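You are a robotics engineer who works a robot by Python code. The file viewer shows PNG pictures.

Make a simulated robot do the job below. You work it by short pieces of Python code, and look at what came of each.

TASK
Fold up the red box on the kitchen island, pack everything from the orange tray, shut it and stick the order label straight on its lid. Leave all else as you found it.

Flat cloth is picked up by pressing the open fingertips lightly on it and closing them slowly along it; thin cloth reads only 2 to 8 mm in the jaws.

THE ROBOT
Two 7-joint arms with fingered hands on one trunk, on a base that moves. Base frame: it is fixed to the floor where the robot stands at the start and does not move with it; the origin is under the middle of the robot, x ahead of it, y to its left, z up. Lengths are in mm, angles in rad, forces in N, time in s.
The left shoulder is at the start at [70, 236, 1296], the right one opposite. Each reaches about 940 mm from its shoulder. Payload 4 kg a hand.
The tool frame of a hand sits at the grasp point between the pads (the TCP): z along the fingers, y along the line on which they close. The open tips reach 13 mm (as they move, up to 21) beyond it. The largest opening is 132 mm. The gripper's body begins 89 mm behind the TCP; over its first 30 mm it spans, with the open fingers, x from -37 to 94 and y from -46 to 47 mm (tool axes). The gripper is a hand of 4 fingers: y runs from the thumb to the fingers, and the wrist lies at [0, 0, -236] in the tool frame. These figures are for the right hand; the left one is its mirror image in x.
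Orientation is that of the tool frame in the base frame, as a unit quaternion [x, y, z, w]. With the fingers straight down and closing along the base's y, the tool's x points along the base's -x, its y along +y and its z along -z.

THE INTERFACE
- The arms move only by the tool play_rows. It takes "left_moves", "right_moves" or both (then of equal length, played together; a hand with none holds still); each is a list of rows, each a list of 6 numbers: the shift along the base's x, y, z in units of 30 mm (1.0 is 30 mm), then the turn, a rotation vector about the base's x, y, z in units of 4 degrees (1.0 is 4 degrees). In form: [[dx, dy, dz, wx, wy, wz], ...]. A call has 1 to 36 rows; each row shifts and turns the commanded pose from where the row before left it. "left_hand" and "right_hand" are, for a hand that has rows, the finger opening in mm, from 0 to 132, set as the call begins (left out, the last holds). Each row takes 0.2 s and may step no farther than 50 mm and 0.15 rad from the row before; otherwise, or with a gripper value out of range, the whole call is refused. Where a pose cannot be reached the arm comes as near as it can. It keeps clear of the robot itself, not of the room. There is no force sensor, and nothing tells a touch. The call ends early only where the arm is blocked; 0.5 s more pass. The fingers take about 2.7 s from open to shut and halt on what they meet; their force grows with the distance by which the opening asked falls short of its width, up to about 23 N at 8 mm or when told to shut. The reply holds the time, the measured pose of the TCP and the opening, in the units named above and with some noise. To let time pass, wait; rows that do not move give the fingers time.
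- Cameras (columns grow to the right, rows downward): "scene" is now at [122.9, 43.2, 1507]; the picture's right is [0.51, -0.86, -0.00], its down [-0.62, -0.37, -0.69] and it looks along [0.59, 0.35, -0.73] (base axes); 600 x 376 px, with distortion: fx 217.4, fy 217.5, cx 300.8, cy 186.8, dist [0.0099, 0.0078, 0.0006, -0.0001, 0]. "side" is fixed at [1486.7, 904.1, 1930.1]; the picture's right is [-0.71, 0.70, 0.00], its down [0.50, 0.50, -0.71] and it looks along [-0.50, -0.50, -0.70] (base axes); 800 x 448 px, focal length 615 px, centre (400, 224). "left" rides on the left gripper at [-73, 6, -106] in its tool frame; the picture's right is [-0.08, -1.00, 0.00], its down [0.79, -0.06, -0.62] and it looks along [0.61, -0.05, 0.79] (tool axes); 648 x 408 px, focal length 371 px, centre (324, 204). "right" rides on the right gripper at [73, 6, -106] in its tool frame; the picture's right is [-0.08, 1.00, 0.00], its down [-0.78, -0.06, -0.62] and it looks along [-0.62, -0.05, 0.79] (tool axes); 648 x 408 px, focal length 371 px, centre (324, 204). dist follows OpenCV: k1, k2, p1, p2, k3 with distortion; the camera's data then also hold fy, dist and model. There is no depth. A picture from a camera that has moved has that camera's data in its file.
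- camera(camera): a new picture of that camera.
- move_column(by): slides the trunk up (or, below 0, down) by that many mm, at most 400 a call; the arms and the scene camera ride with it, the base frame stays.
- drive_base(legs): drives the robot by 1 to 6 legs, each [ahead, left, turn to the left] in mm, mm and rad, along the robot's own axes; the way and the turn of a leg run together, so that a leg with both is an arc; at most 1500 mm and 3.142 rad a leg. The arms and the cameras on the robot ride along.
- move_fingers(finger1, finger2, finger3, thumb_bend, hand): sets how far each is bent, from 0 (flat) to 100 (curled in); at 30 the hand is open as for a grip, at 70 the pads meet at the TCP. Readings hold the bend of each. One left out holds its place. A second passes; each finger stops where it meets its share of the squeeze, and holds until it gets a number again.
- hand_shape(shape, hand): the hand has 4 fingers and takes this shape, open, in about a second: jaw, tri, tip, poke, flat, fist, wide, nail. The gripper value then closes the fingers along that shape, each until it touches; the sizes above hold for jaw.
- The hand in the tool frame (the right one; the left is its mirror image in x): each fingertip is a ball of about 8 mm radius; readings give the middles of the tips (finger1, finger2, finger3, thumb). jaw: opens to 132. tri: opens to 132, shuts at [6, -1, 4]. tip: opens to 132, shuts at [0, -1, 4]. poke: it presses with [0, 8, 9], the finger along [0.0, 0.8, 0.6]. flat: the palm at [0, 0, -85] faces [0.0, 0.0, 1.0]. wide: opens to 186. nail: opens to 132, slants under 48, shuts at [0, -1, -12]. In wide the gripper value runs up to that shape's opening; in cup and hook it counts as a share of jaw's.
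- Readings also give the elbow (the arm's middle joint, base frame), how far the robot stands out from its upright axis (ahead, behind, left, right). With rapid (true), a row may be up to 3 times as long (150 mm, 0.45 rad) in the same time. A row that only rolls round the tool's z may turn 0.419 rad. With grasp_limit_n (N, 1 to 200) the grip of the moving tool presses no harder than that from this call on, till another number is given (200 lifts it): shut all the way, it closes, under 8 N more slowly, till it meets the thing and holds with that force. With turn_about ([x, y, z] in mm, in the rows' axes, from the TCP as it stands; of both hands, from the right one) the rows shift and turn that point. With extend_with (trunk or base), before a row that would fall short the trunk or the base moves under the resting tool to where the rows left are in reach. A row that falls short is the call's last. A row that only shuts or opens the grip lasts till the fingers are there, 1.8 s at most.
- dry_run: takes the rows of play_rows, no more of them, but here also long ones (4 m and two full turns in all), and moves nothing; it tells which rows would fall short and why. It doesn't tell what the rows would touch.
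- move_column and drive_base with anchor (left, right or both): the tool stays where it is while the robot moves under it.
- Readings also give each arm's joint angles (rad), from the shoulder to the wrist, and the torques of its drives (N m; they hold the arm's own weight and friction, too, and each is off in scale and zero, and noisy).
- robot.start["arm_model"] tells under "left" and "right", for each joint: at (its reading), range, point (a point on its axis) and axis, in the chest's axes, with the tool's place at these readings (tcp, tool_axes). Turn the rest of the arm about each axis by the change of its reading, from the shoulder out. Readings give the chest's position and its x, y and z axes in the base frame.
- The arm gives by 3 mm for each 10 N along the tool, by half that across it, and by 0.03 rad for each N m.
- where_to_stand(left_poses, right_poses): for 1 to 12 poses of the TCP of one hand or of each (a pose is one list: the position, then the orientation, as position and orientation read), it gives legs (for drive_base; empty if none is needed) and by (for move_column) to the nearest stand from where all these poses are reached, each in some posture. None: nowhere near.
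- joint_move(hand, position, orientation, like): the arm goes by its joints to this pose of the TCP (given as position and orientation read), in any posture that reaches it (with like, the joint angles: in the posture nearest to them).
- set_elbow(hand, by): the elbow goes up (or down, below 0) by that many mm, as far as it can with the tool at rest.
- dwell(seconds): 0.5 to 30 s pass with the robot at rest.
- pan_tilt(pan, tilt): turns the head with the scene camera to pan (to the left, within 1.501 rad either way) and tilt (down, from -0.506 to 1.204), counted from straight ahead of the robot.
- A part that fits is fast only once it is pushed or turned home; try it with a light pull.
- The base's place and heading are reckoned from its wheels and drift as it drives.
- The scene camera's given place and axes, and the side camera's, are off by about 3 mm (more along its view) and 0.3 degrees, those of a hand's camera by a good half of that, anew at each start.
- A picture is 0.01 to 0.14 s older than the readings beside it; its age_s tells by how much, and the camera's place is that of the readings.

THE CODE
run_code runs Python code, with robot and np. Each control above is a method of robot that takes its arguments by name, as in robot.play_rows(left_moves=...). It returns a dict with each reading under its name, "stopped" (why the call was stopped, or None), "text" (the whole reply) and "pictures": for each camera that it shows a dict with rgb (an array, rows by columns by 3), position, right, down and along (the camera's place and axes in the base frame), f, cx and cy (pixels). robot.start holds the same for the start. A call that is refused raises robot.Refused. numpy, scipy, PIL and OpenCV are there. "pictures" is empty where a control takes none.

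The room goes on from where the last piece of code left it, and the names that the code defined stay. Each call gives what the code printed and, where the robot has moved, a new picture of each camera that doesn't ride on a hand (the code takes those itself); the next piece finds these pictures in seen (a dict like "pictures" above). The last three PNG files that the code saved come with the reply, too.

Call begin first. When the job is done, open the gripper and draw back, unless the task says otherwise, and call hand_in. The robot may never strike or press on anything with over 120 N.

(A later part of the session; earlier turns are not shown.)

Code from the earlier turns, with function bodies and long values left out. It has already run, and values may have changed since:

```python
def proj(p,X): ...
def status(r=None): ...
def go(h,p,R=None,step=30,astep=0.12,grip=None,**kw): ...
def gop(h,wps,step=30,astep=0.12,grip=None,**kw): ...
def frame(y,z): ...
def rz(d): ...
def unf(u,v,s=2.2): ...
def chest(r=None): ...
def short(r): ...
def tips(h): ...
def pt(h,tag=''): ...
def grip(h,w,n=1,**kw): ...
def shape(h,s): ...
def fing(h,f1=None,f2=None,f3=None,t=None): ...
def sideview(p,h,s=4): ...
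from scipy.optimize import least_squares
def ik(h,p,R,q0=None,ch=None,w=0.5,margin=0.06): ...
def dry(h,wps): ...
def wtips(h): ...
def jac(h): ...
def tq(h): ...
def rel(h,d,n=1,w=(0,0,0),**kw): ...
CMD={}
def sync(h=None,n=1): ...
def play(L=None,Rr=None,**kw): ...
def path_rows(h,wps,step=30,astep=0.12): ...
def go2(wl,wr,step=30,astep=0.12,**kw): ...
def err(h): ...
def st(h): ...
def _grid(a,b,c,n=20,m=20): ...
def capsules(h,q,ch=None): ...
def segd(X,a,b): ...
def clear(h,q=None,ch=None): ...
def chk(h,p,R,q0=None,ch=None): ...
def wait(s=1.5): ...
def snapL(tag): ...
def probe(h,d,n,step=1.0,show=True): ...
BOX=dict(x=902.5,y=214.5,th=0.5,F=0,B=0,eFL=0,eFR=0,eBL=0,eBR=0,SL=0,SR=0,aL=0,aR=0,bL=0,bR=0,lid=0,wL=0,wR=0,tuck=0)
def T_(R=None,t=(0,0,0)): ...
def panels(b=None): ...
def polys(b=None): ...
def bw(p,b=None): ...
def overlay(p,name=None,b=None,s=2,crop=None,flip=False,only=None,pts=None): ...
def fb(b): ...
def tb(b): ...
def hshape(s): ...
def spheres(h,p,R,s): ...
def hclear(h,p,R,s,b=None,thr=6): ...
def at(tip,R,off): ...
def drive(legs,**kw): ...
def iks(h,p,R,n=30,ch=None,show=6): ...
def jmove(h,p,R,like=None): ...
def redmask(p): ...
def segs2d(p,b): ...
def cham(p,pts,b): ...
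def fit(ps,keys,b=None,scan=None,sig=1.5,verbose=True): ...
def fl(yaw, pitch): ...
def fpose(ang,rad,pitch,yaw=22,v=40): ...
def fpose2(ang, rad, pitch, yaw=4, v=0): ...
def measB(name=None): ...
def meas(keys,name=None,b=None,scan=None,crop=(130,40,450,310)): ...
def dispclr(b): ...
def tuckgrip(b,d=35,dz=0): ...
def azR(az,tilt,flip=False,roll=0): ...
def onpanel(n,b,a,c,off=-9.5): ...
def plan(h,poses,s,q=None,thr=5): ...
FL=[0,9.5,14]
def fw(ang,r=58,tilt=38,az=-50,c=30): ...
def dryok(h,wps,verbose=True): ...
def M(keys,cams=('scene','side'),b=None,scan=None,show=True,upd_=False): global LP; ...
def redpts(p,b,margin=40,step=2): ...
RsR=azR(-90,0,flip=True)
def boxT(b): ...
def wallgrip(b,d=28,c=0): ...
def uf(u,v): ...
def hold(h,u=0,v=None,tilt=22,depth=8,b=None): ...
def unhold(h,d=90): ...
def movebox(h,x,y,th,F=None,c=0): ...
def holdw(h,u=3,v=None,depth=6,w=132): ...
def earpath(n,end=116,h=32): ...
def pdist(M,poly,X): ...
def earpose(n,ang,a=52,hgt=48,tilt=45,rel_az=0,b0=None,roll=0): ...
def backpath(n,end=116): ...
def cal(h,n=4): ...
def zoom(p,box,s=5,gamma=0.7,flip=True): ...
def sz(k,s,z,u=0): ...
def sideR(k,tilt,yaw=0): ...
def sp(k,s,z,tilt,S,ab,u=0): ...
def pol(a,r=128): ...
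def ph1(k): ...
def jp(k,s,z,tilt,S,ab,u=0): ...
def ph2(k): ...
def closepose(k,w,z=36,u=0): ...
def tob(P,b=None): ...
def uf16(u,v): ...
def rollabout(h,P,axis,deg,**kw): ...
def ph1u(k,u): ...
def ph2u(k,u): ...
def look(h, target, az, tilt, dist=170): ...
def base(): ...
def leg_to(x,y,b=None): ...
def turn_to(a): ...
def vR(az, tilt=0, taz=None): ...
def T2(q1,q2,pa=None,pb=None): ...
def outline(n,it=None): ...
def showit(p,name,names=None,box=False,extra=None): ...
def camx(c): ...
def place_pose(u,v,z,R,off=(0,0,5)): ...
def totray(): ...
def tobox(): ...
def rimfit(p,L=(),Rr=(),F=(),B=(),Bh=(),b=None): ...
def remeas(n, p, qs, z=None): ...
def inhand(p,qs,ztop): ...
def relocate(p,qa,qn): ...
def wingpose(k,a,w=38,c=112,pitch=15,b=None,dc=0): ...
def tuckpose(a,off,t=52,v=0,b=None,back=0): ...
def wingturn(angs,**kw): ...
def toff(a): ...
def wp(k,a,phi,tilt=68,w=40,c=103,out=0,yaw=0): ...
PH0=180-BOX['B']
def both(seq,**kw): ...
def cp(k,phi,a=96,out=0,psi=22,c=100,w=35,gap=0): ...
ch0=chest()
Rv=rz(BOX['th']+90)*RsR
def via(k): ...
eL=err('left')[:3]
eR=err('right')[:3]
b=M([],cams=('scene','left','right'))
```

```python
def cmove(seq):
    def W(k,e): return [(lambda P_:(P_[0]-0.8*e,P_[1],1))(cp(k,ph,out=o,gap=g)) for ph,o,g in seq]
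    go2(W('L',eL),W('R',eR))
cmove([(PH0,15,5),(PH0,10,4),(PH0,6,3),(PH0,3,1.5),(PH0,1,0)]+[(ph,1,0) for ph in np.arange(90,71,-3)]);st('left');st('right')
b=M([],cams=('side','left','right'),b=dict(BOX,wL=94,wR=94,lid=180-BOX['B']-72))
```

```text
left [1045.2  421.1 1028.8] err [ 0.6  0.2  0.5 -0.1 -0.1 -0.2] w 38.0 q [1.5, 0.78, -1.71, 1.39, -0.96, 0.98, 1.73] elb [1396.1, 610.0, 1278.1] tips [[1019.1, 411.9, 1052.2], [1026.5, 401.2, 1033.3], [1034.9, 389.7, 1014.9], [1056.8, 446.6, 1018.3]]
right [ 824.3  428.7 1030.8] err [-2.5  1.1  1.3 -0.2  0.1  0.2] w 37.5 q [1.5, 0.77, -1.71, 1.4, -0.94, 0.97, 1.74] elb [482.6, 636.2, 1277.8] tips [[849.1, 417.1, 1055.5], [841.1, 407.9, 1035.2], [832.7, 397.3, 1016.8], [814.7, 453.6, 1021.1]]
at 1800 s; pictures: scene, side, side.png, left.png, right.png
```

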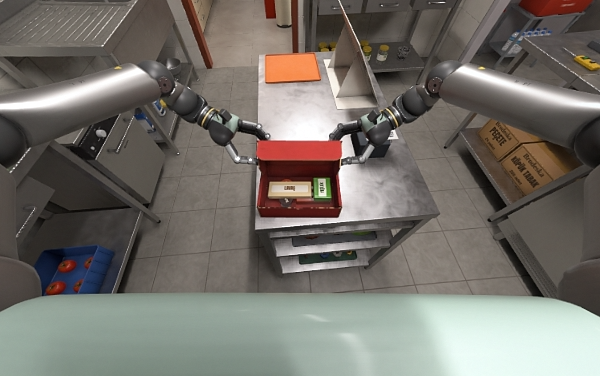

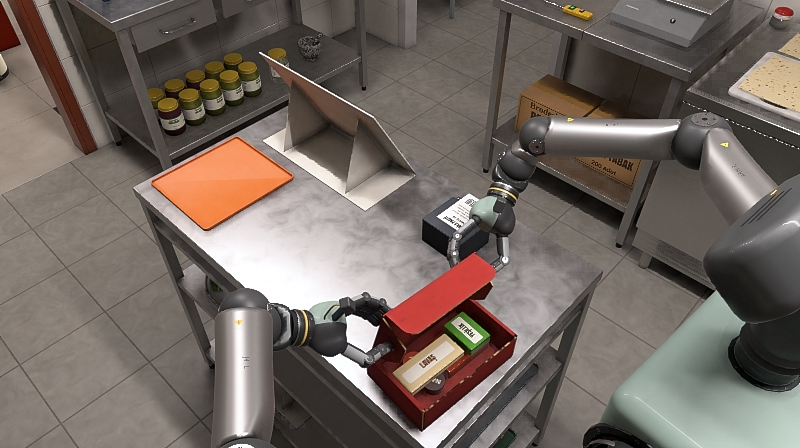

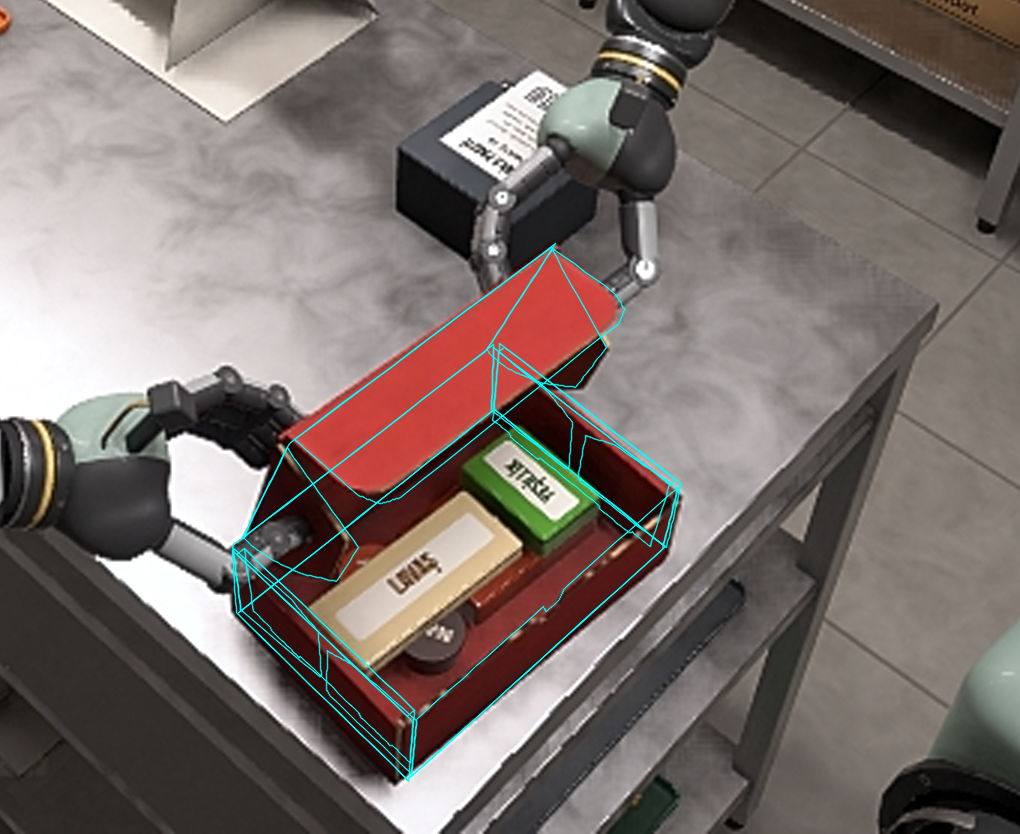

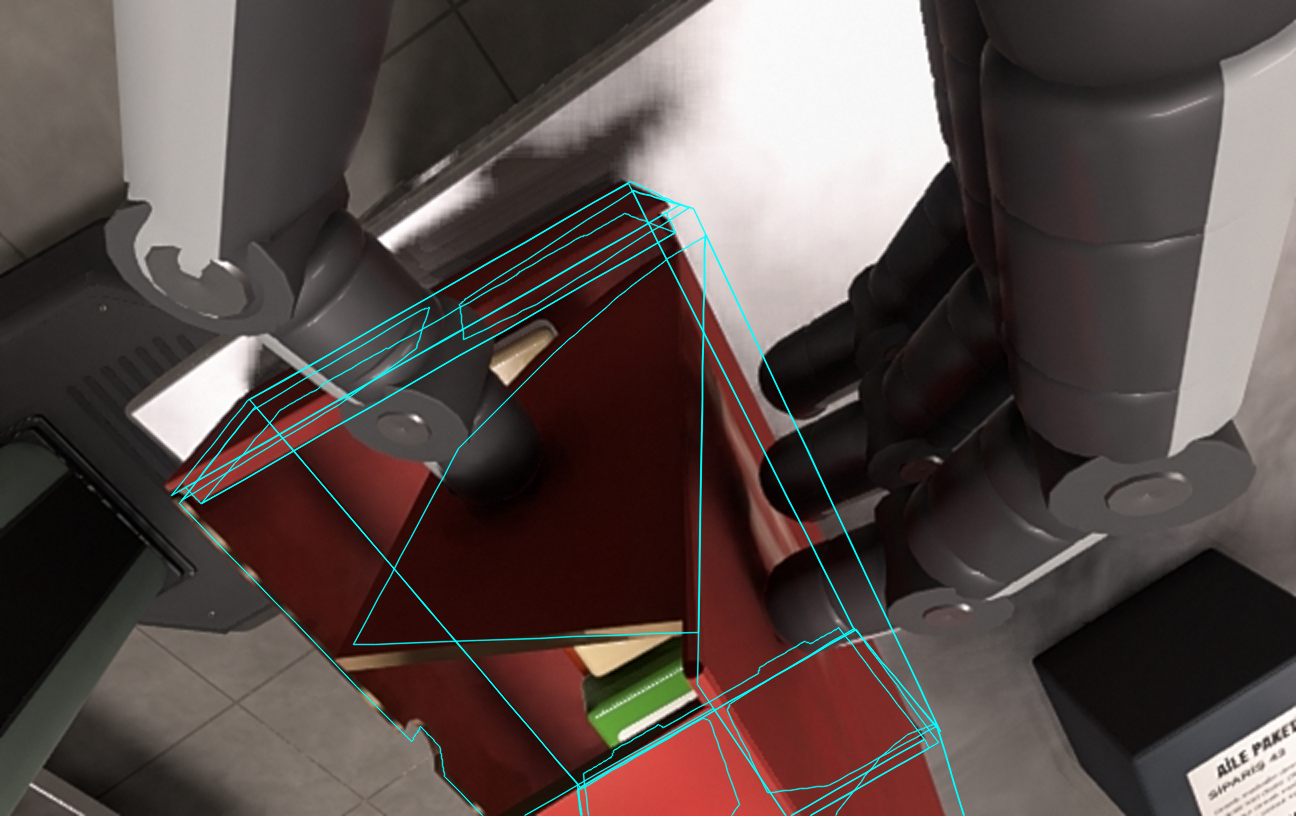

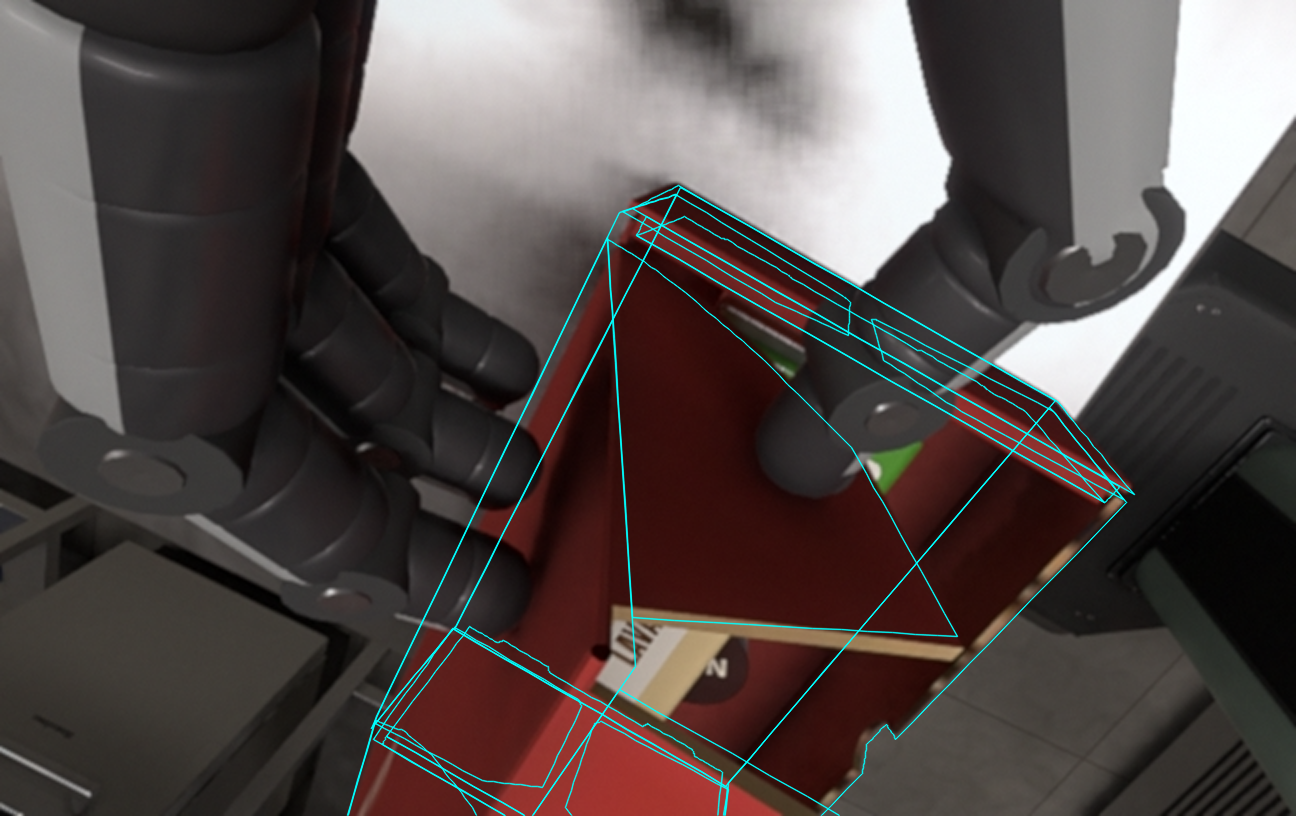

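```python
BOX['B']=90
cmove([(ph,2,0) for ph in np.arange(69,47,-3)]+[(45,3,0),(42,4,0),(40,6,0),(38,7,0)]);wait(0.5);st('left');st('right')
b=M([],cams=('side','left','right'),b=dict(BOX,wL=89,wR=89,lid=180-BOX['B']-38))
```

```text
left [1050.4  469.4  991.3] err [-1.6 -1.1  1.1  0.2 -0.3  0.1] w 37.5 q [1.33, 1.12, -1.63, 1.92, -0.62, 0.45, 1.48] elb [1473.3, 701.0, 1254.8] tips [[1026.9, 475.0, 1015.7], [1031.9, 455.4, 1006.4], [1040.1, 435.5, 997.3], [1061.7, 484.8, 968.3]]
right [822.  478.8 991.4] err [-0.2  1.2 -0.   0.1  0.2  0.1] w 36.8 q [1.34, 1.11, -1.64, 1.93, -0.62, 0.44, 1.48] elb [407.8, 731.5, 1256.3] tips [[846.3, 483.2, 1016.7], [839.0, 463.8, 1006.3], [830.3, 444.9, 997.0], [812.6, 494.4, 969.7]]
at 1804 s; pictures: scene, side, side.png, left.png, right.png
```

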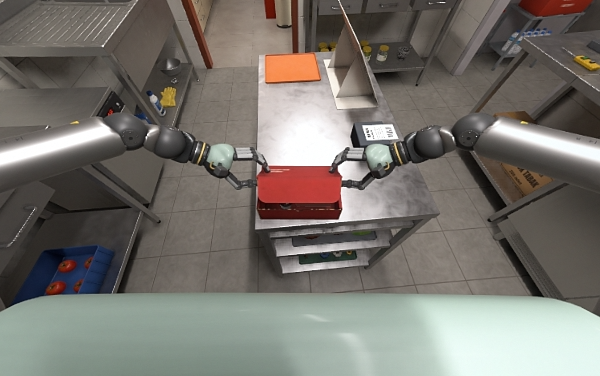

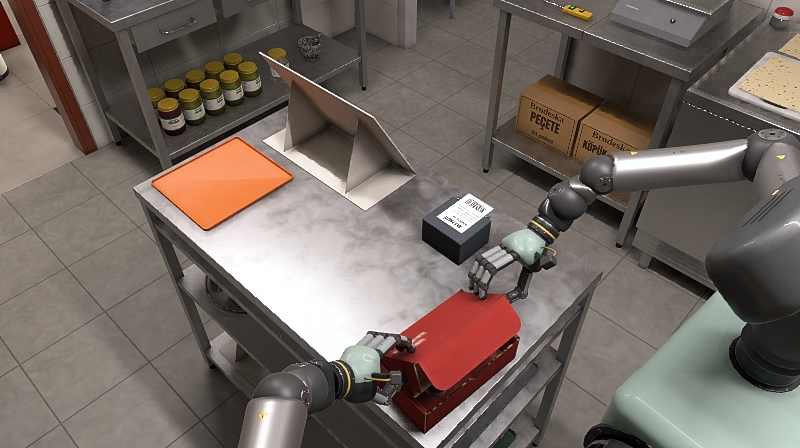

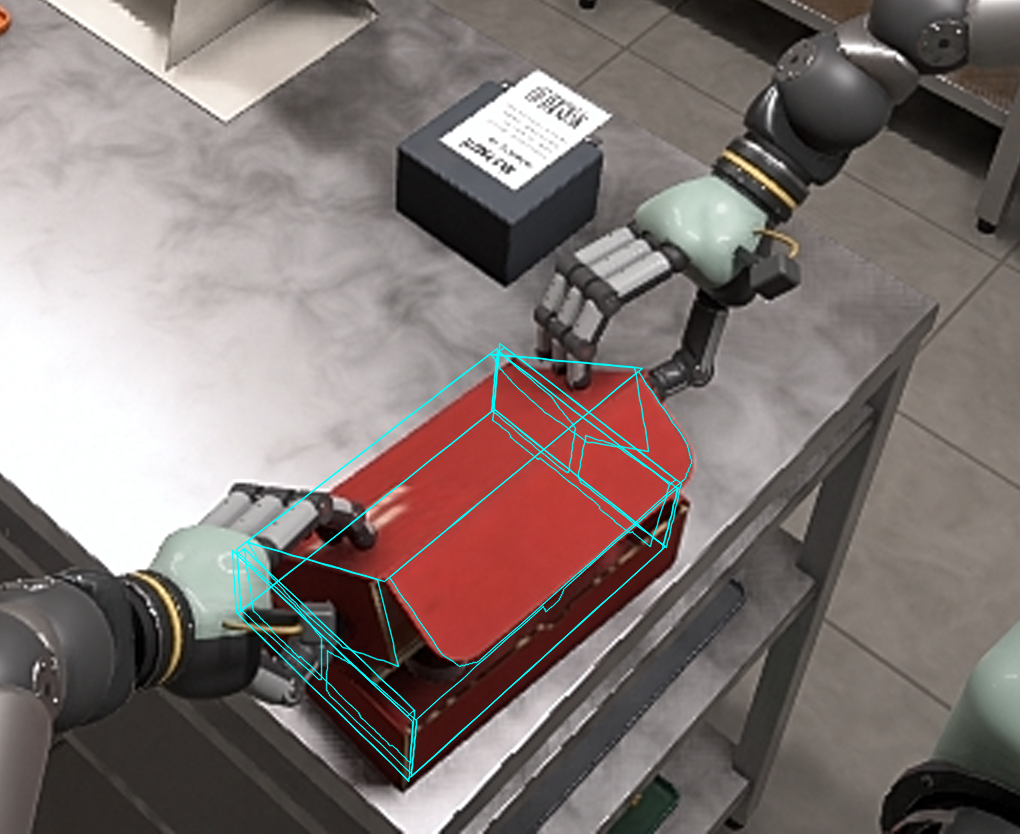

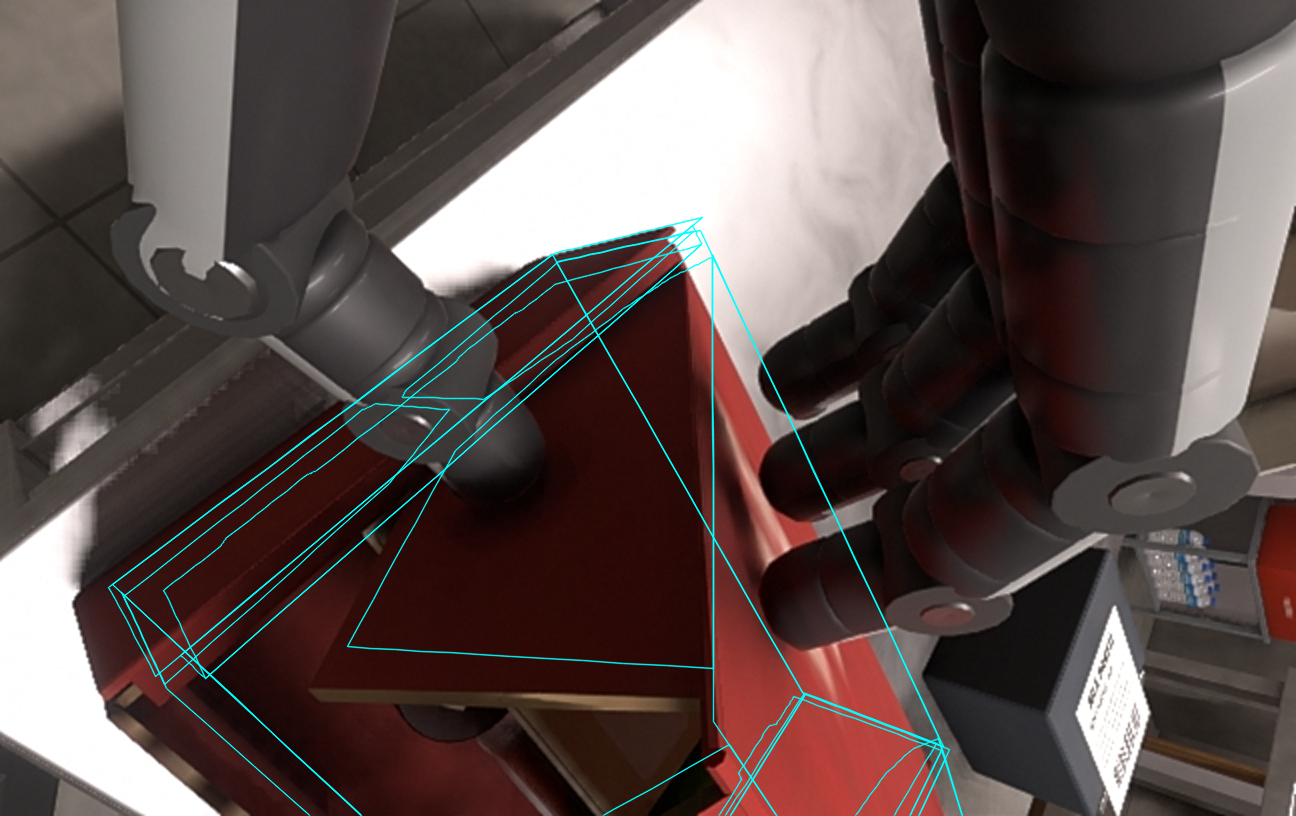

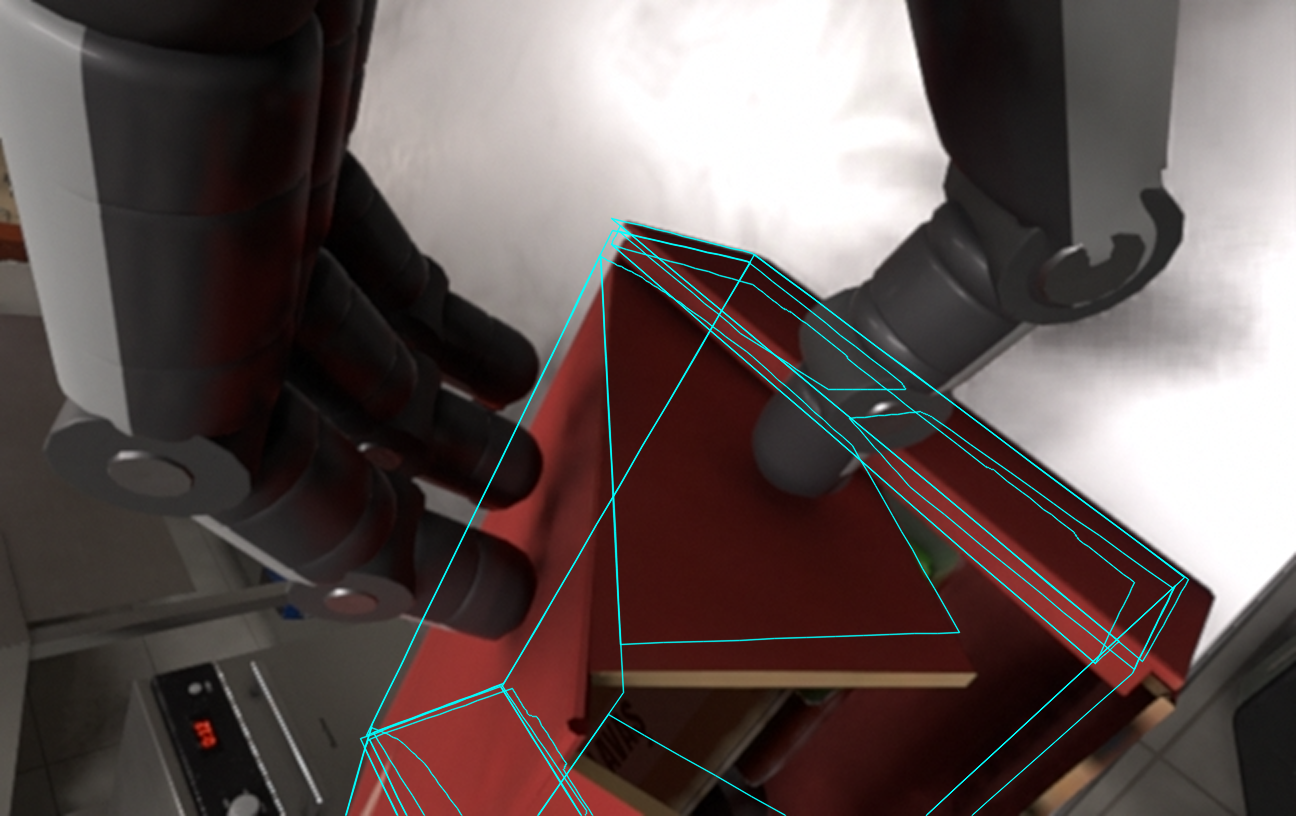

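```python
P_=cp('R',38,out=7);p_,R_=CMD['right']
gop('right',[(p_+[-25,0,8],R_),(p_+[-70,0,35],R_),(bw([-60,-200,210]),sideR('R',20)),(bw([-50,-200,190]),Rv)],step=18,grip=None)
grip('right',110,6);wait(1)
b0=dict(BOX,y=477,wL=89,wR=89,lid=180-BOX['B']-37)
b=M(['x','y','th','lid','tuck'],cams=('right','side'),b=b0);fit([LP['right']],['x','y','th','lid','tuck'],b)
```

```text
{'x': 936.5, 'y': 476.4, 'th': -91.8, 'lid': 53.2, 'tuck': 71.4} inl 0.52
{'x': 937.3, 'y': 476.3, 'th': -91.7, 'lid': 53.4, 'tuck': 71.6} inl 0.52
at 1814 s; pictures: scene, side, right.png, side.png
```

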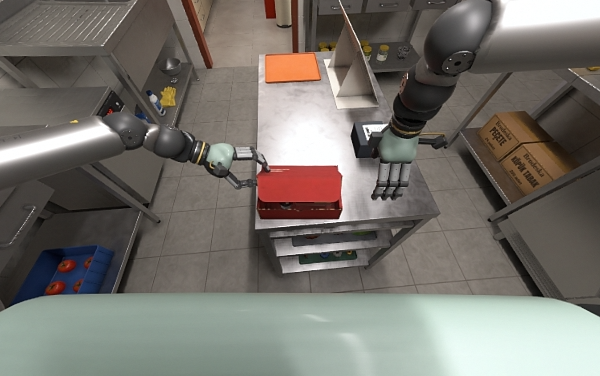

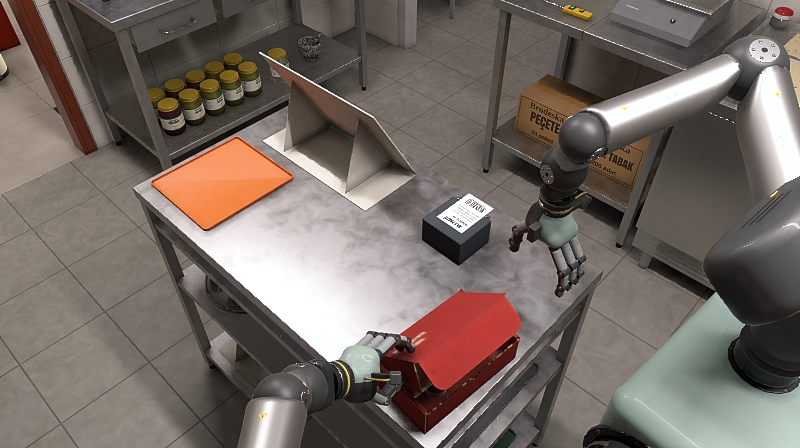

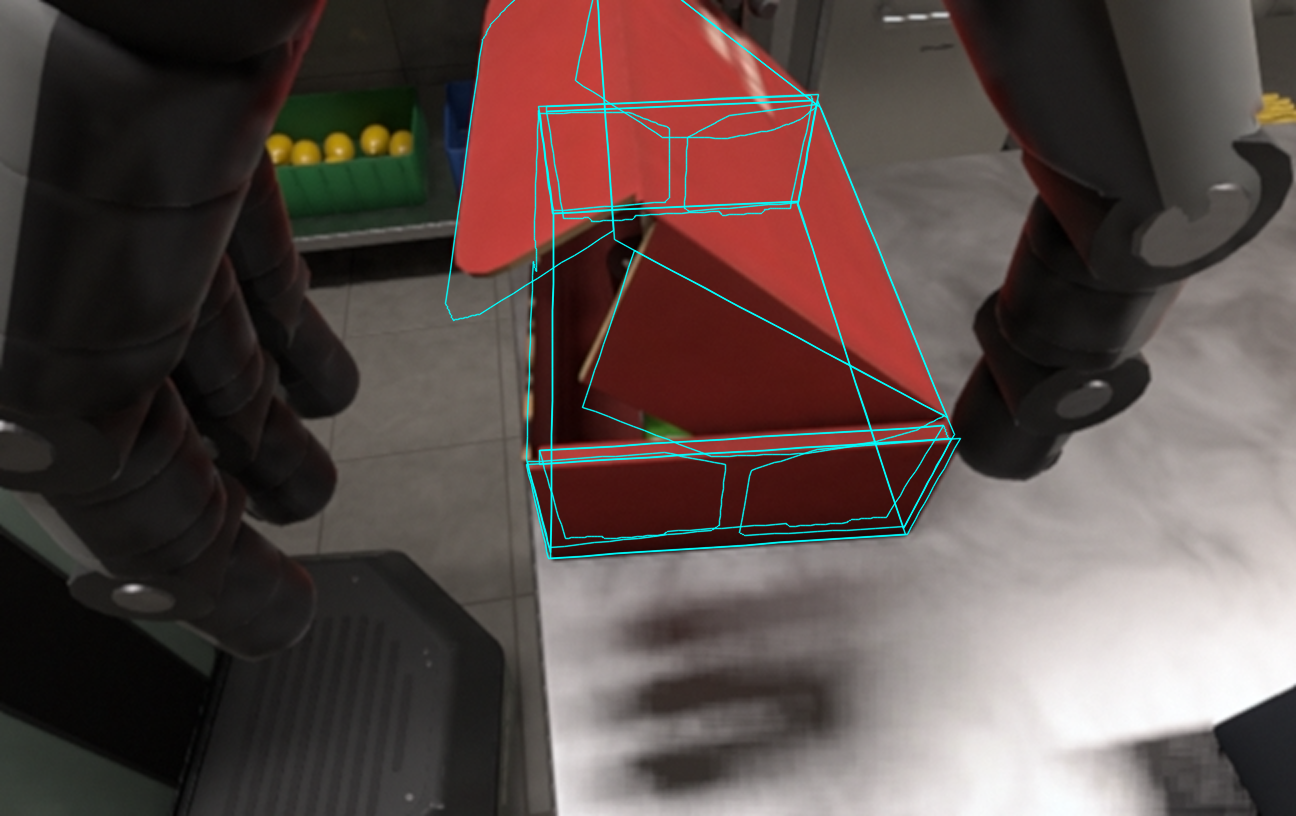

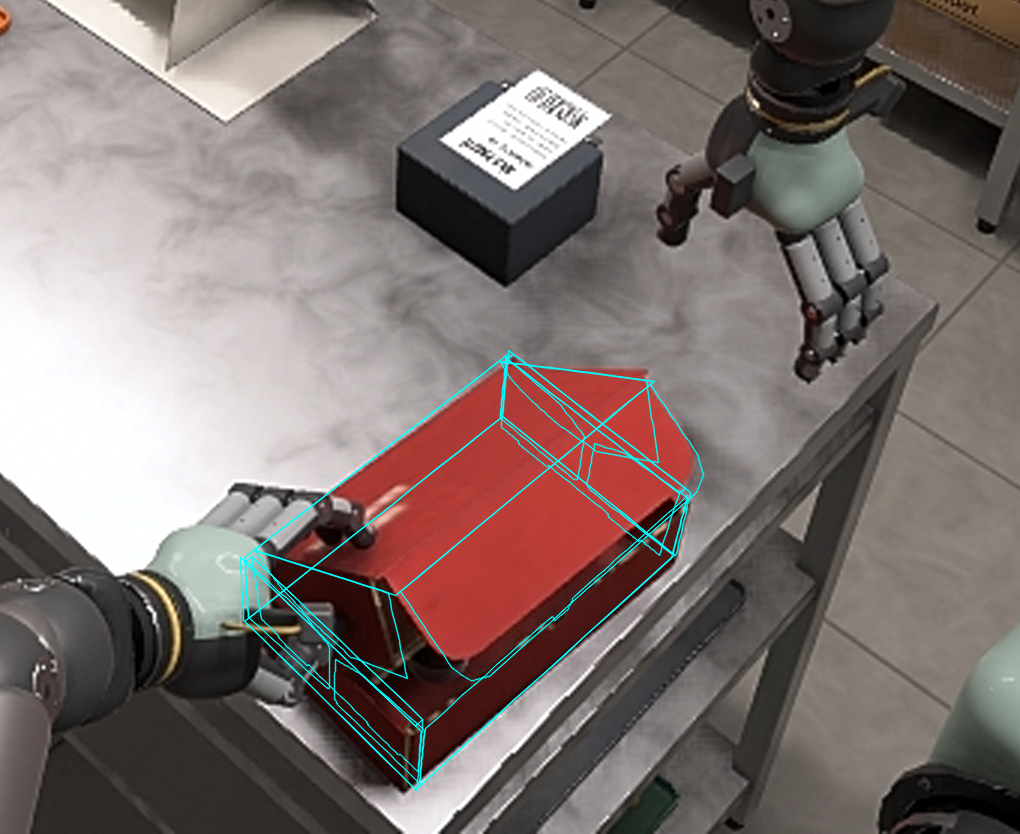

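```python
b=fit([LP['right']],['x','y','th','lid','tuck'],dict(b,lid=48),scan={'lid':np.arange(44,52,1.)});overlay(LP['right'],'a.png',b,flip=True)
BOX.update(x=936.8,y=476.5,th=-91.7,wL=89,wR=89,lid=b['lid'],tuck=b['tuck']);PH1=180-BOX['B']-BOX['lid'];print(PH1)
print('left f1 vs lid',(np.linalg.inv(panels()['lid'][0])@np.r_[wtips('left')[0],1])[:3])
VR=-20
def tp(phi,fold,t=40,cT=100,up=0,b=None):
    b=dict(b or BOX,lid=180-BOX['B']-phi,tuck=fold);M_=panels(b)['lid'][0]
    T=(M_@[cT,VR,-9.6-up,1])[:3];Fp=onpanel('tuck',b,t,VR,-9.6)-M_[:3,2]*up
    y=Fp-T;D=np.linalg.norm(y);y/=D;z=np.cross(M_[:3,1],y);z*=np.sign(z@M_[:3,2])
    R=frame(y,z);return at((T+Fp)/2,R,[0,-1,4.3]),R,b,D-18
q=None
for P_ in [tp(PH1,58,50,up=15),tp(PH1,62,50),tp(PH1,85,44),tp(PH1,107),tp(30,107),tp(20.5,107)]:
    q=chk('right',P_[0],P_[1],q);bd=70-P_[3]*0.302;print('     open',round(P_[3]),hclear('right',P_[0],P_[1],(bd,)*4,P_[2],7))
Rb=azR(BOX['th']+180,20);pb=at(bw([80.9+8.5,-10,35]),Rb,FL);plan('left',[(pb+[0,-25,150],Rb,BOX),(pb,Rb,BOX)],'flat',thr=8)
```

```text
{'x': 937.7, 'y': 476.3, 'th': -91.6, 'lid': 53.2, 'tuck': 71.2} inl 0.53
36.8
left f1 vs lid [113.2  89.7 -16.7]
right [ 917.9  513.2 1027.8] e 0.0 0.0 q [1.95, 0.2, -1.93, 1.75, -1.23, 0.47, -0.04] elb [ 659.5  575.7 1415.9] clear sign/table (455, 227)
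     open 83 
right [ 918.1  521.9 1014. ] e 0.0 0.0 q [1.93, 0.21, -1.93, 1.81, -1.21, 0.4, 0.01] elb [ 655.9  574.1 1409.7] clear sign/table (466, 214)
     open 82 lid:thtip:1 tuck:f1tip:-0 tuck:f2tip:-0 tuck:f3tip:-0
right [ 918.   516.1 1007. ] e 0.0 0.0 q [1.94, 0.22, -1.94, 1.91, -1.19, 0.23, 0.1] elb [ 653.4  575.7 1412.9] clear sign/table (479, 208)
     open 68 lid:thtip:0 tuck:f1tip:-1 tuck:f2tip:-1 tuck:f3tip:-1
right [ 917.8  509.6 1002.9] e 0.0 0.0 q [1.95, 0.21, -1.95, 1.98, -1.18, 0.1, 0.17] elb [ 655.6  576.2 1415.5] clear sign/table (485, 203)
     open 55 lid:th2:7 lid:thtip:0 tuck:f1tip:0 tuck:f2tip:0 tuck:f3tip:0
right [918.  516.8 989.1] e 0.0 0.0 q [1.94, 0.18, -1.97, 2.07, -1.18, -0.07, 0.28] elb [ 665.3  573.6 1412.3] clear sign/table (504, 187)
     open 55 lid:th2:7 lid:thtip:0 tuck:f1tip:0 tuck:f2tip:0 tuck:f3tip:0
right [918.2 524.  968.7] e 0.0 0.0 q [1.91, 0.09, -2.03, 2.17, -1.22, -0.31, 0.46] elb [ 695.   567.8 1403. ] clear sign/table (529, 161)
     open 55 F:f1tip:4 F:f2tip:4 F:f3tip:6 lid:th2:7 lid:thtip:0 tuck:f1tip:0 tuck:f2tip:0 tuck:f3tip:0
left [ 923.7  348.7 1058.6] e 10.6 5.5 q [1.92, -0.27, -2.51, 0.74, -1.2, 1.22, -0.6] elb [1061.   570.4 1388.7] clear sign/table (323, 254)
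       
left [923.7 373.7 908.6] e 5.3 2.6 q [1.6, -0.31, -2.51, 0.58, -1.17, 1.05, -0.61] elb [1047.2  563.9 1284.5] clear sign/table (303, 105)
       B:f11:3 B:f12:1 B:f1tip:0 B:f21:-5 B:f22:1 B:f2tip:6 B:f31:3 B:f32:1 B:f3tip:0 B:th1:7 B:th2:-2 B:thtip:-7 lid:f11:4 lid:f21:-10 lid:f31:4 lid:th2:6
at 1814 s; pictures: a.png
```

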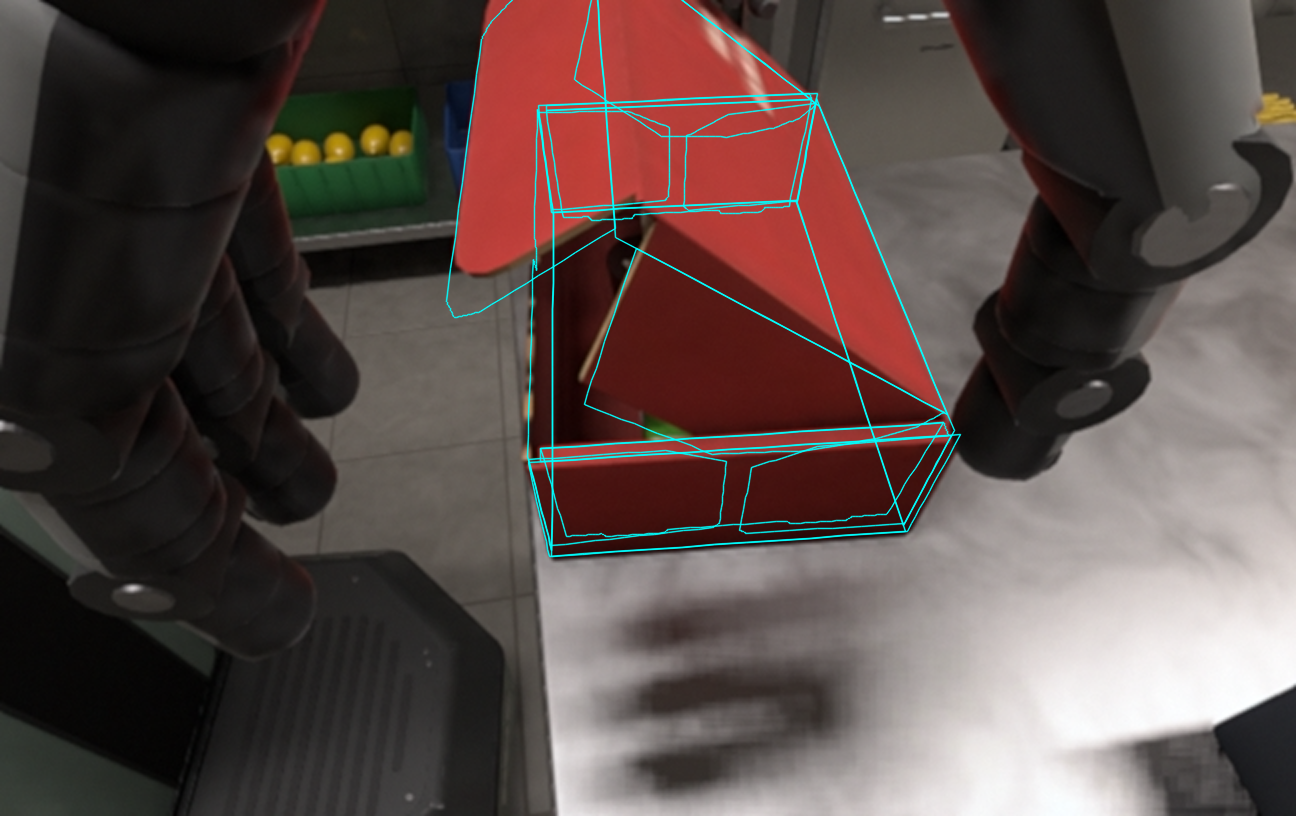

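```python
def ptfit(p,obs,keys,b):
    def f(x):
        bb=dict(b,**dict(zip(keys,x)));P=panels(bb)
        X=np.array([(P[n][0]@[a,c,o,1])[:3] for n,a,c,o,_ in obs]);uv=proj(p,X);fl=np.c_[(648-uv[:,0])*2,(408-uv[:,1])*2]
        return (fl-np.array([q for *_,q in obs])).ravel()
    r=least_squares(f,[b[k] for k in keys]);bb=dict(b,**{k:round(float(v),1) for k,v in zip(keys,r.x)});print({k:bb[k] for k in keys},np.round(r.fun));return bb
b=ptfit(LP['right'],[('tuck',0,-108,-1,(637,197)),('wR',65,123,-1,(581,380)),('wR',1,148,-1,(654,222)),('tuck',67,-97,0,(456,268))],['lid','tuck'],dict(BOX,lid=49))
BOX.update(lid=b['lid'],tuck=b['tuck']);PH1=180-BOX['B']-BOX['lid'];print(PH1);overlay(LP['right'],'a.png',BOX,flip=True)
CT=62;q=None
for P_ in [tp(PH1,62,48,CT,up=15),tp(PH1,66,48,CT),tp(PH1,85,44,CT),tp(PH1,107,40,CT),tp(30,107,40,CT),tp(20.5,107,40,CT)]:
    q=chk('right',P_[0],P_[1],q);bd=70-P_[3]*0.302;print('     open',round(P_[3]),hclear('right',P_[0],P_[1],(bd,)*4,P_[2],7))
```

```text
{'lid': 48.4, 'tuck': 69.8} [ 5. -1.  9.  6.  8.  4. -4.  4.]
41.6
right [ 917.2  489.2 1023.1] e 0.0 0.0 q [1.91, 0.08, -2.05, 1.43, -1.29, 0.75, -0.29] elb [ 698.7  567.6 1402.8] clear sign/table (394, 217)
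     open 115 
right [ 917.5  498.9 1010.2] e 0.0 0.0 q [1.89, 0.11, -2.02, 1.5, -1.26, 0.68, -0.23] elb [ 688.9  566.2 1396.5] clear sign/table (403, 205)
     open 113 lid:thtip:1 tuck:f12:7 tuck:f1tip:0 tuck:f22:7 tuck:f2tip:0 tuck:f32:7 tuck:f3tip:0
right [ 917.3  494.6 1004.1] e 0.0 0.0 q [1.89, 0.13, -2.01, 1.56, -1.23, 0.59, -0.18] elb [ 681.1  567.  1397.2] clear sign/table (413, 201)
     open 101 lid:thtip:1 tuck:f12:7 tuck:f1tip:0 tuck:f22:7 tuck:f2tip:0 tuck:f32:7 tuck:f3tip:0
right [917.1 488.3 999.6] e 0.0 0.0 q [1.89, 0.14, -2.01, 1.58, -1.21, 0.53, -0.15] elb [ 678.1  567.3 1397.3] clear sign/table (418, 198)
     open 86 lid:thtip:1 tuck:f12:5 tuck:f1tip:1 tuck:f22:5 tuck:f2tip:1 tuck:f32:5 tuck:f3tip:1
right [917.5 499.3 980. ] e 0.0 0.0 q [1.89, 0.19, -1.99, 1.82, -1.15, 0.24, 0.03] elb [ 661.4  569.3 1397.2] clear sign/table (460, 181)
     open 86 lid:thtip:1 tuck:f12:5 tuck:f1tip:1 tuck:f22:5 tuck:f2tip:1 tuck:f32:5 tuck:f3tip:1
right [917.6 505.2 962.6] e 0.0 0.0 q [1.89, 0.18, -2.01, 1.96, -1.13, -0.0, 0.16] elb [ 664.4  567.9 1393.8] clear sign/table (486, 162)
     open 86 F:f1tip:4 F:f2tip:4 F:f3tip:6 lid:thtip:1 tuck:f12:5 tuck:f1tip:1 tuck:f22:5 tuck:f2tip:1 tuck:f32:5 tuck:f3tip:1
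at 1814 s; pictures: a.png
```

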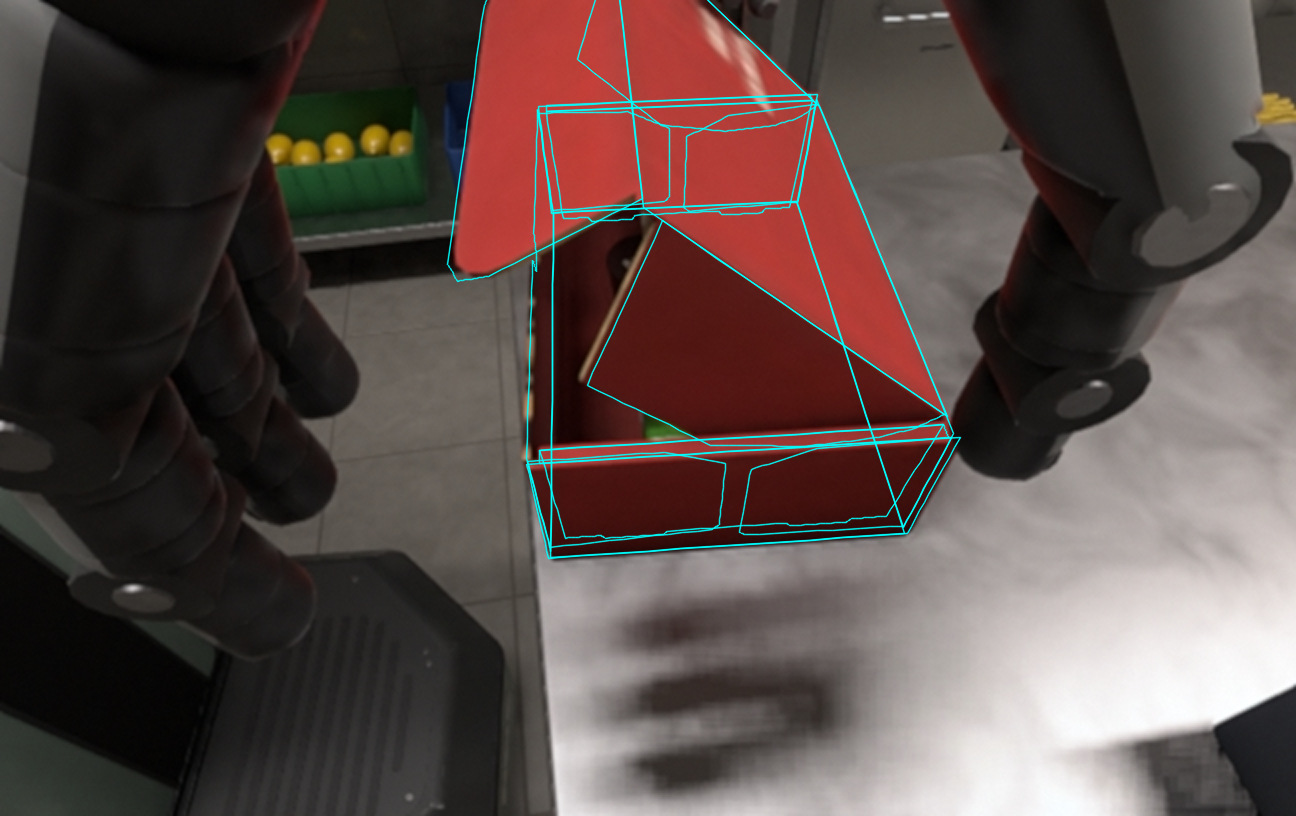

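```python
import inspect
status()
M(None,cams=('scene','side','right'),show=True)
print(PH1,VR,CT)
for a in [(PH1,62,48,CT,15),(PH1,66,48,CT,0),(PH1,85,44,CT,0),(PH1,107,40,CT,0),(30,107,40,CT,0),(20.5,107,40,CT,0)]:
    p,R,b,w=tp(*a);print(a,np.round(w,1),tob(p));plan('right',[(p,R,b)],[70-0.302*w]*4)
```

```text
left [1051.1, 469.6, 991.1] y [-0.49, -0.53, 0.69] z [-0.82, -0.0, -0.58] w 37.2 jaw q [1.36, 1.121, -1.667, 1.925, -0.604, 0.454, 1.487] elb [1475.2, 704.5, 1259.8]
right [736.8, 524.6, 1055.3] y [0.02, 1.0, 0.0] z [0.01, 0.0, -1.0] w 109.5 jaw q [2.136, 0.737, -2.04, 2.154, -1.278, 0.304, -0.211] elb [491.6, 665.4, 1433.2]
t 1814.0 stopped None base [946.7, 963.9, -1.602] trunk [-778.0, 162.0]
41.6 -20 62
(41.6, 62, 48, 62, 15) 114.8 [-12.1 -20.  162.1]
right [ 917.2  489.2 1023.1] e 0.0 0.0 q [1.91, 0.08, -2.05, 1.43, -1.29, 0.75, -0.29] elb [ 698.7  567.6 1402.8] clear sign/table (394, 217)
       
(41.6, 66, 48, 62, 0) 113.0 [-21.8 -20.  149.2]
right [ 917.5  498.9 1010.2] e 0.0 0.0 q [1.89, 0.11, -2.02, 1.5, -1.27, 0.68, -0.23] elb [ 688.5  565.9 1395.4] clear sign/table (403, 205)
       lid:thtip:1 tuck:f1tip:0 tuck:f2tip:0 tuck:f3tip:0
(41.6, 85, 44, 62, 0) 100.7 [-17.6 -20.  143.1]
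right [ 917.3  494.6 1004.1] e 0.0 0.0 q [1.89, 0.14, -2.0, 1.55, -1.24, 0.58, -0.18] elb [ 680.4  566.5 1395.1] clear sign/table (413, 201)
       lid:thtip:1 tuck:f1tip:0 tuck:f2tip:0 tuck:f3tip:0
(41.6, 107, 40, 62, 0) 85.7 [-11.2 -20.  138.6]
right [917.1 488.3 999.6] e 0.0 0.0 q [1.89, 0.15, -2.0, 1.58, -1.23, 0.52, -0.16] elb [ 677.2  566.7 1394.8] clear sign/table (418, 198)
       lid:thtip:1 tuck:f1tip:1 tuck:f2tip:1 tuck:f3tip:1
(30, 107, 40, 62, 0) 85.7 [-22.2 -20.  119. ]
right [917.5 499.3 980. ] e 0.0 0.0 q [1.88, 0.2, -1.97, 1.81, -1.17, 0.23, 0.02] elb [ 659.6  568.3 1392.7] clear sign/table (460, 181)
       lid:thtip:1 tuck:f1tip:1 tuck:f2tip:1 tuck:f3tip:1
(20.5, 107, 40, 62, 0) 85.7 [-28.1 -20.  101.6]
right [917.6 505.2 962.6] e 0.0 0.0 q [1.86, 0.19, -1.99, 1.95, -1.16, -0.01, 0.16] elb [ 661.4  566.5 1387.2] clear sign/table (486, 162)
       F:f1tip:4 F:f2tip:4 lid:thtip:1 tuck:f1tip:1 tuck:f2tip:1 tuck:f3tip:1
at 1814 s; pictures: scene.png, side.png, right.png
```

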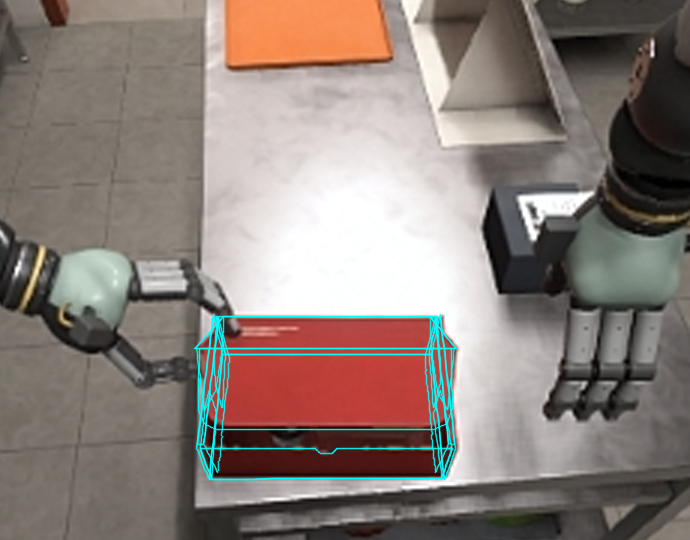

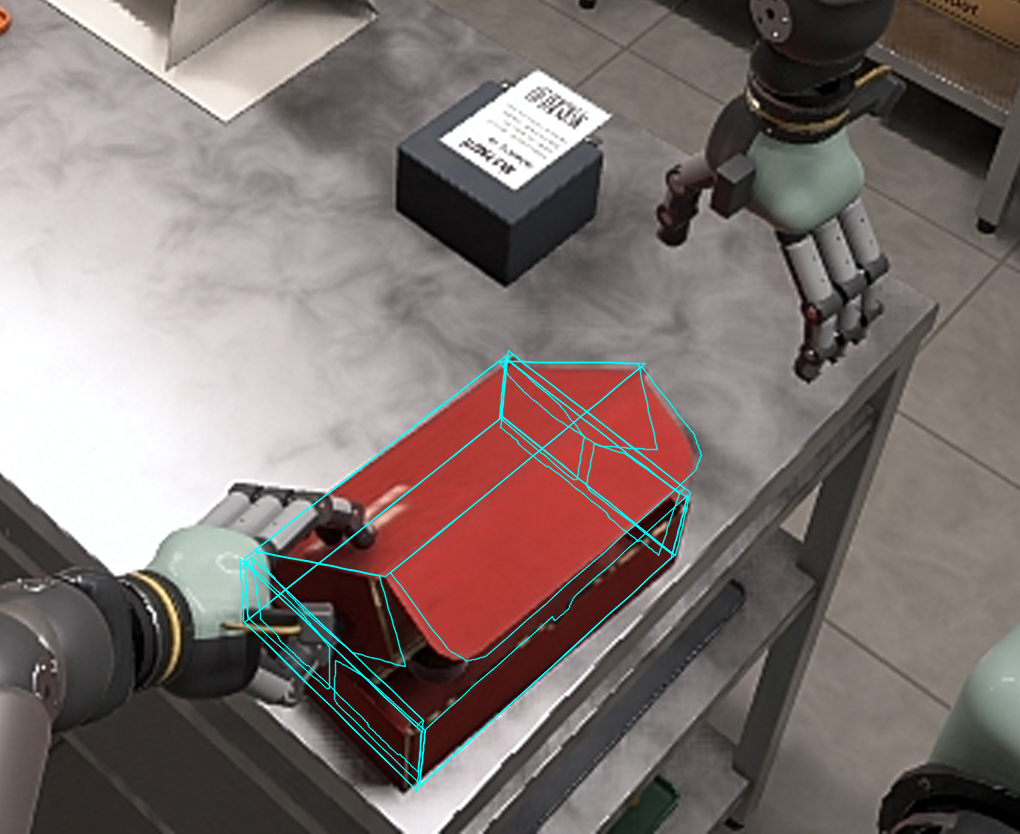

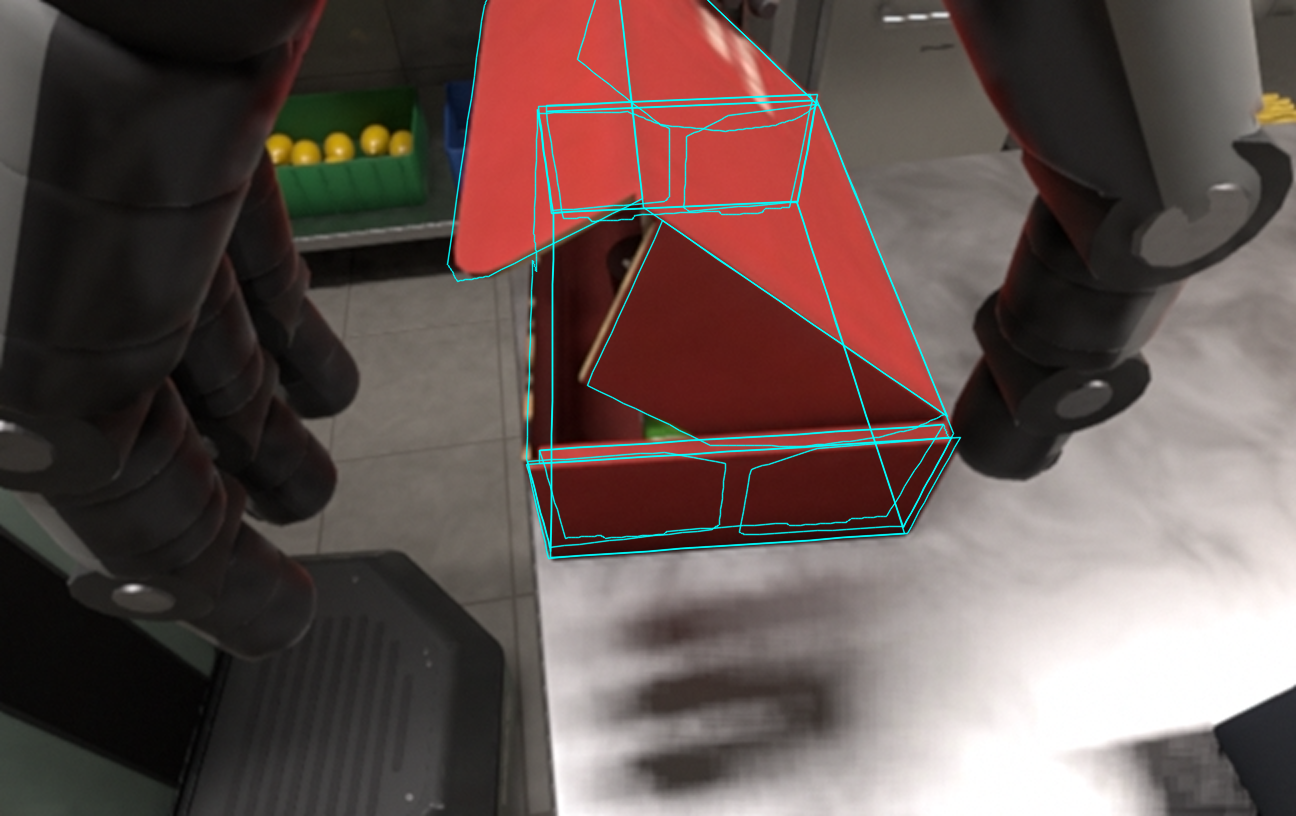

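```python
p,R,b,w=tp(PH1,62,48,CT,70);print(p,w)
p2,R2,b2,w2=tp(PH1,62,48,CT,15)
gop('right',[(np.array([760,525,1100.]),None),(p,R)],grip=115)
go('right',p2,R2,step=12)
status();print([tob(x) for x in wtips('right')])
M(None,cams=('scene','side','right'),show=True)
```

```text
[ 916.1  452.7 1064.2] 114.78759293506084
left [1051.4, 471.2, 990.7] y [-0.49, -0.53, 0.69] z [-0.82, -0.0, -0.58] w 37.4 jaw q [1.361, 1.122, -1.665, 1.93, -0.604, 0.452, 1.489] elb [1475.2, 704.5, 1259.8]
right [915.5, 490.7, 1024.4] y [0.02, 0.93, 0.35] z [0.01, 0.35, -0.94] w 114.0 jaw q [1.976, 0.087, -2.112, 1.485, -1.183, 0.796, -0.232] elb [696.9, 573.5, 1417.3]
t 1818.4 stopped None base [946.7, 963.9, -1.602] trunk [-778.0, 162.0]
[array([-76.6, -45. , 181. ]), array([-76.5, -21.7, 182.8]), array([-75.8,   1.1, 181.7]), array([ 47.9, -21.4, 136.2])]
at 1818 s; pictures: scene, side, scene.png, side.png, right.png
```

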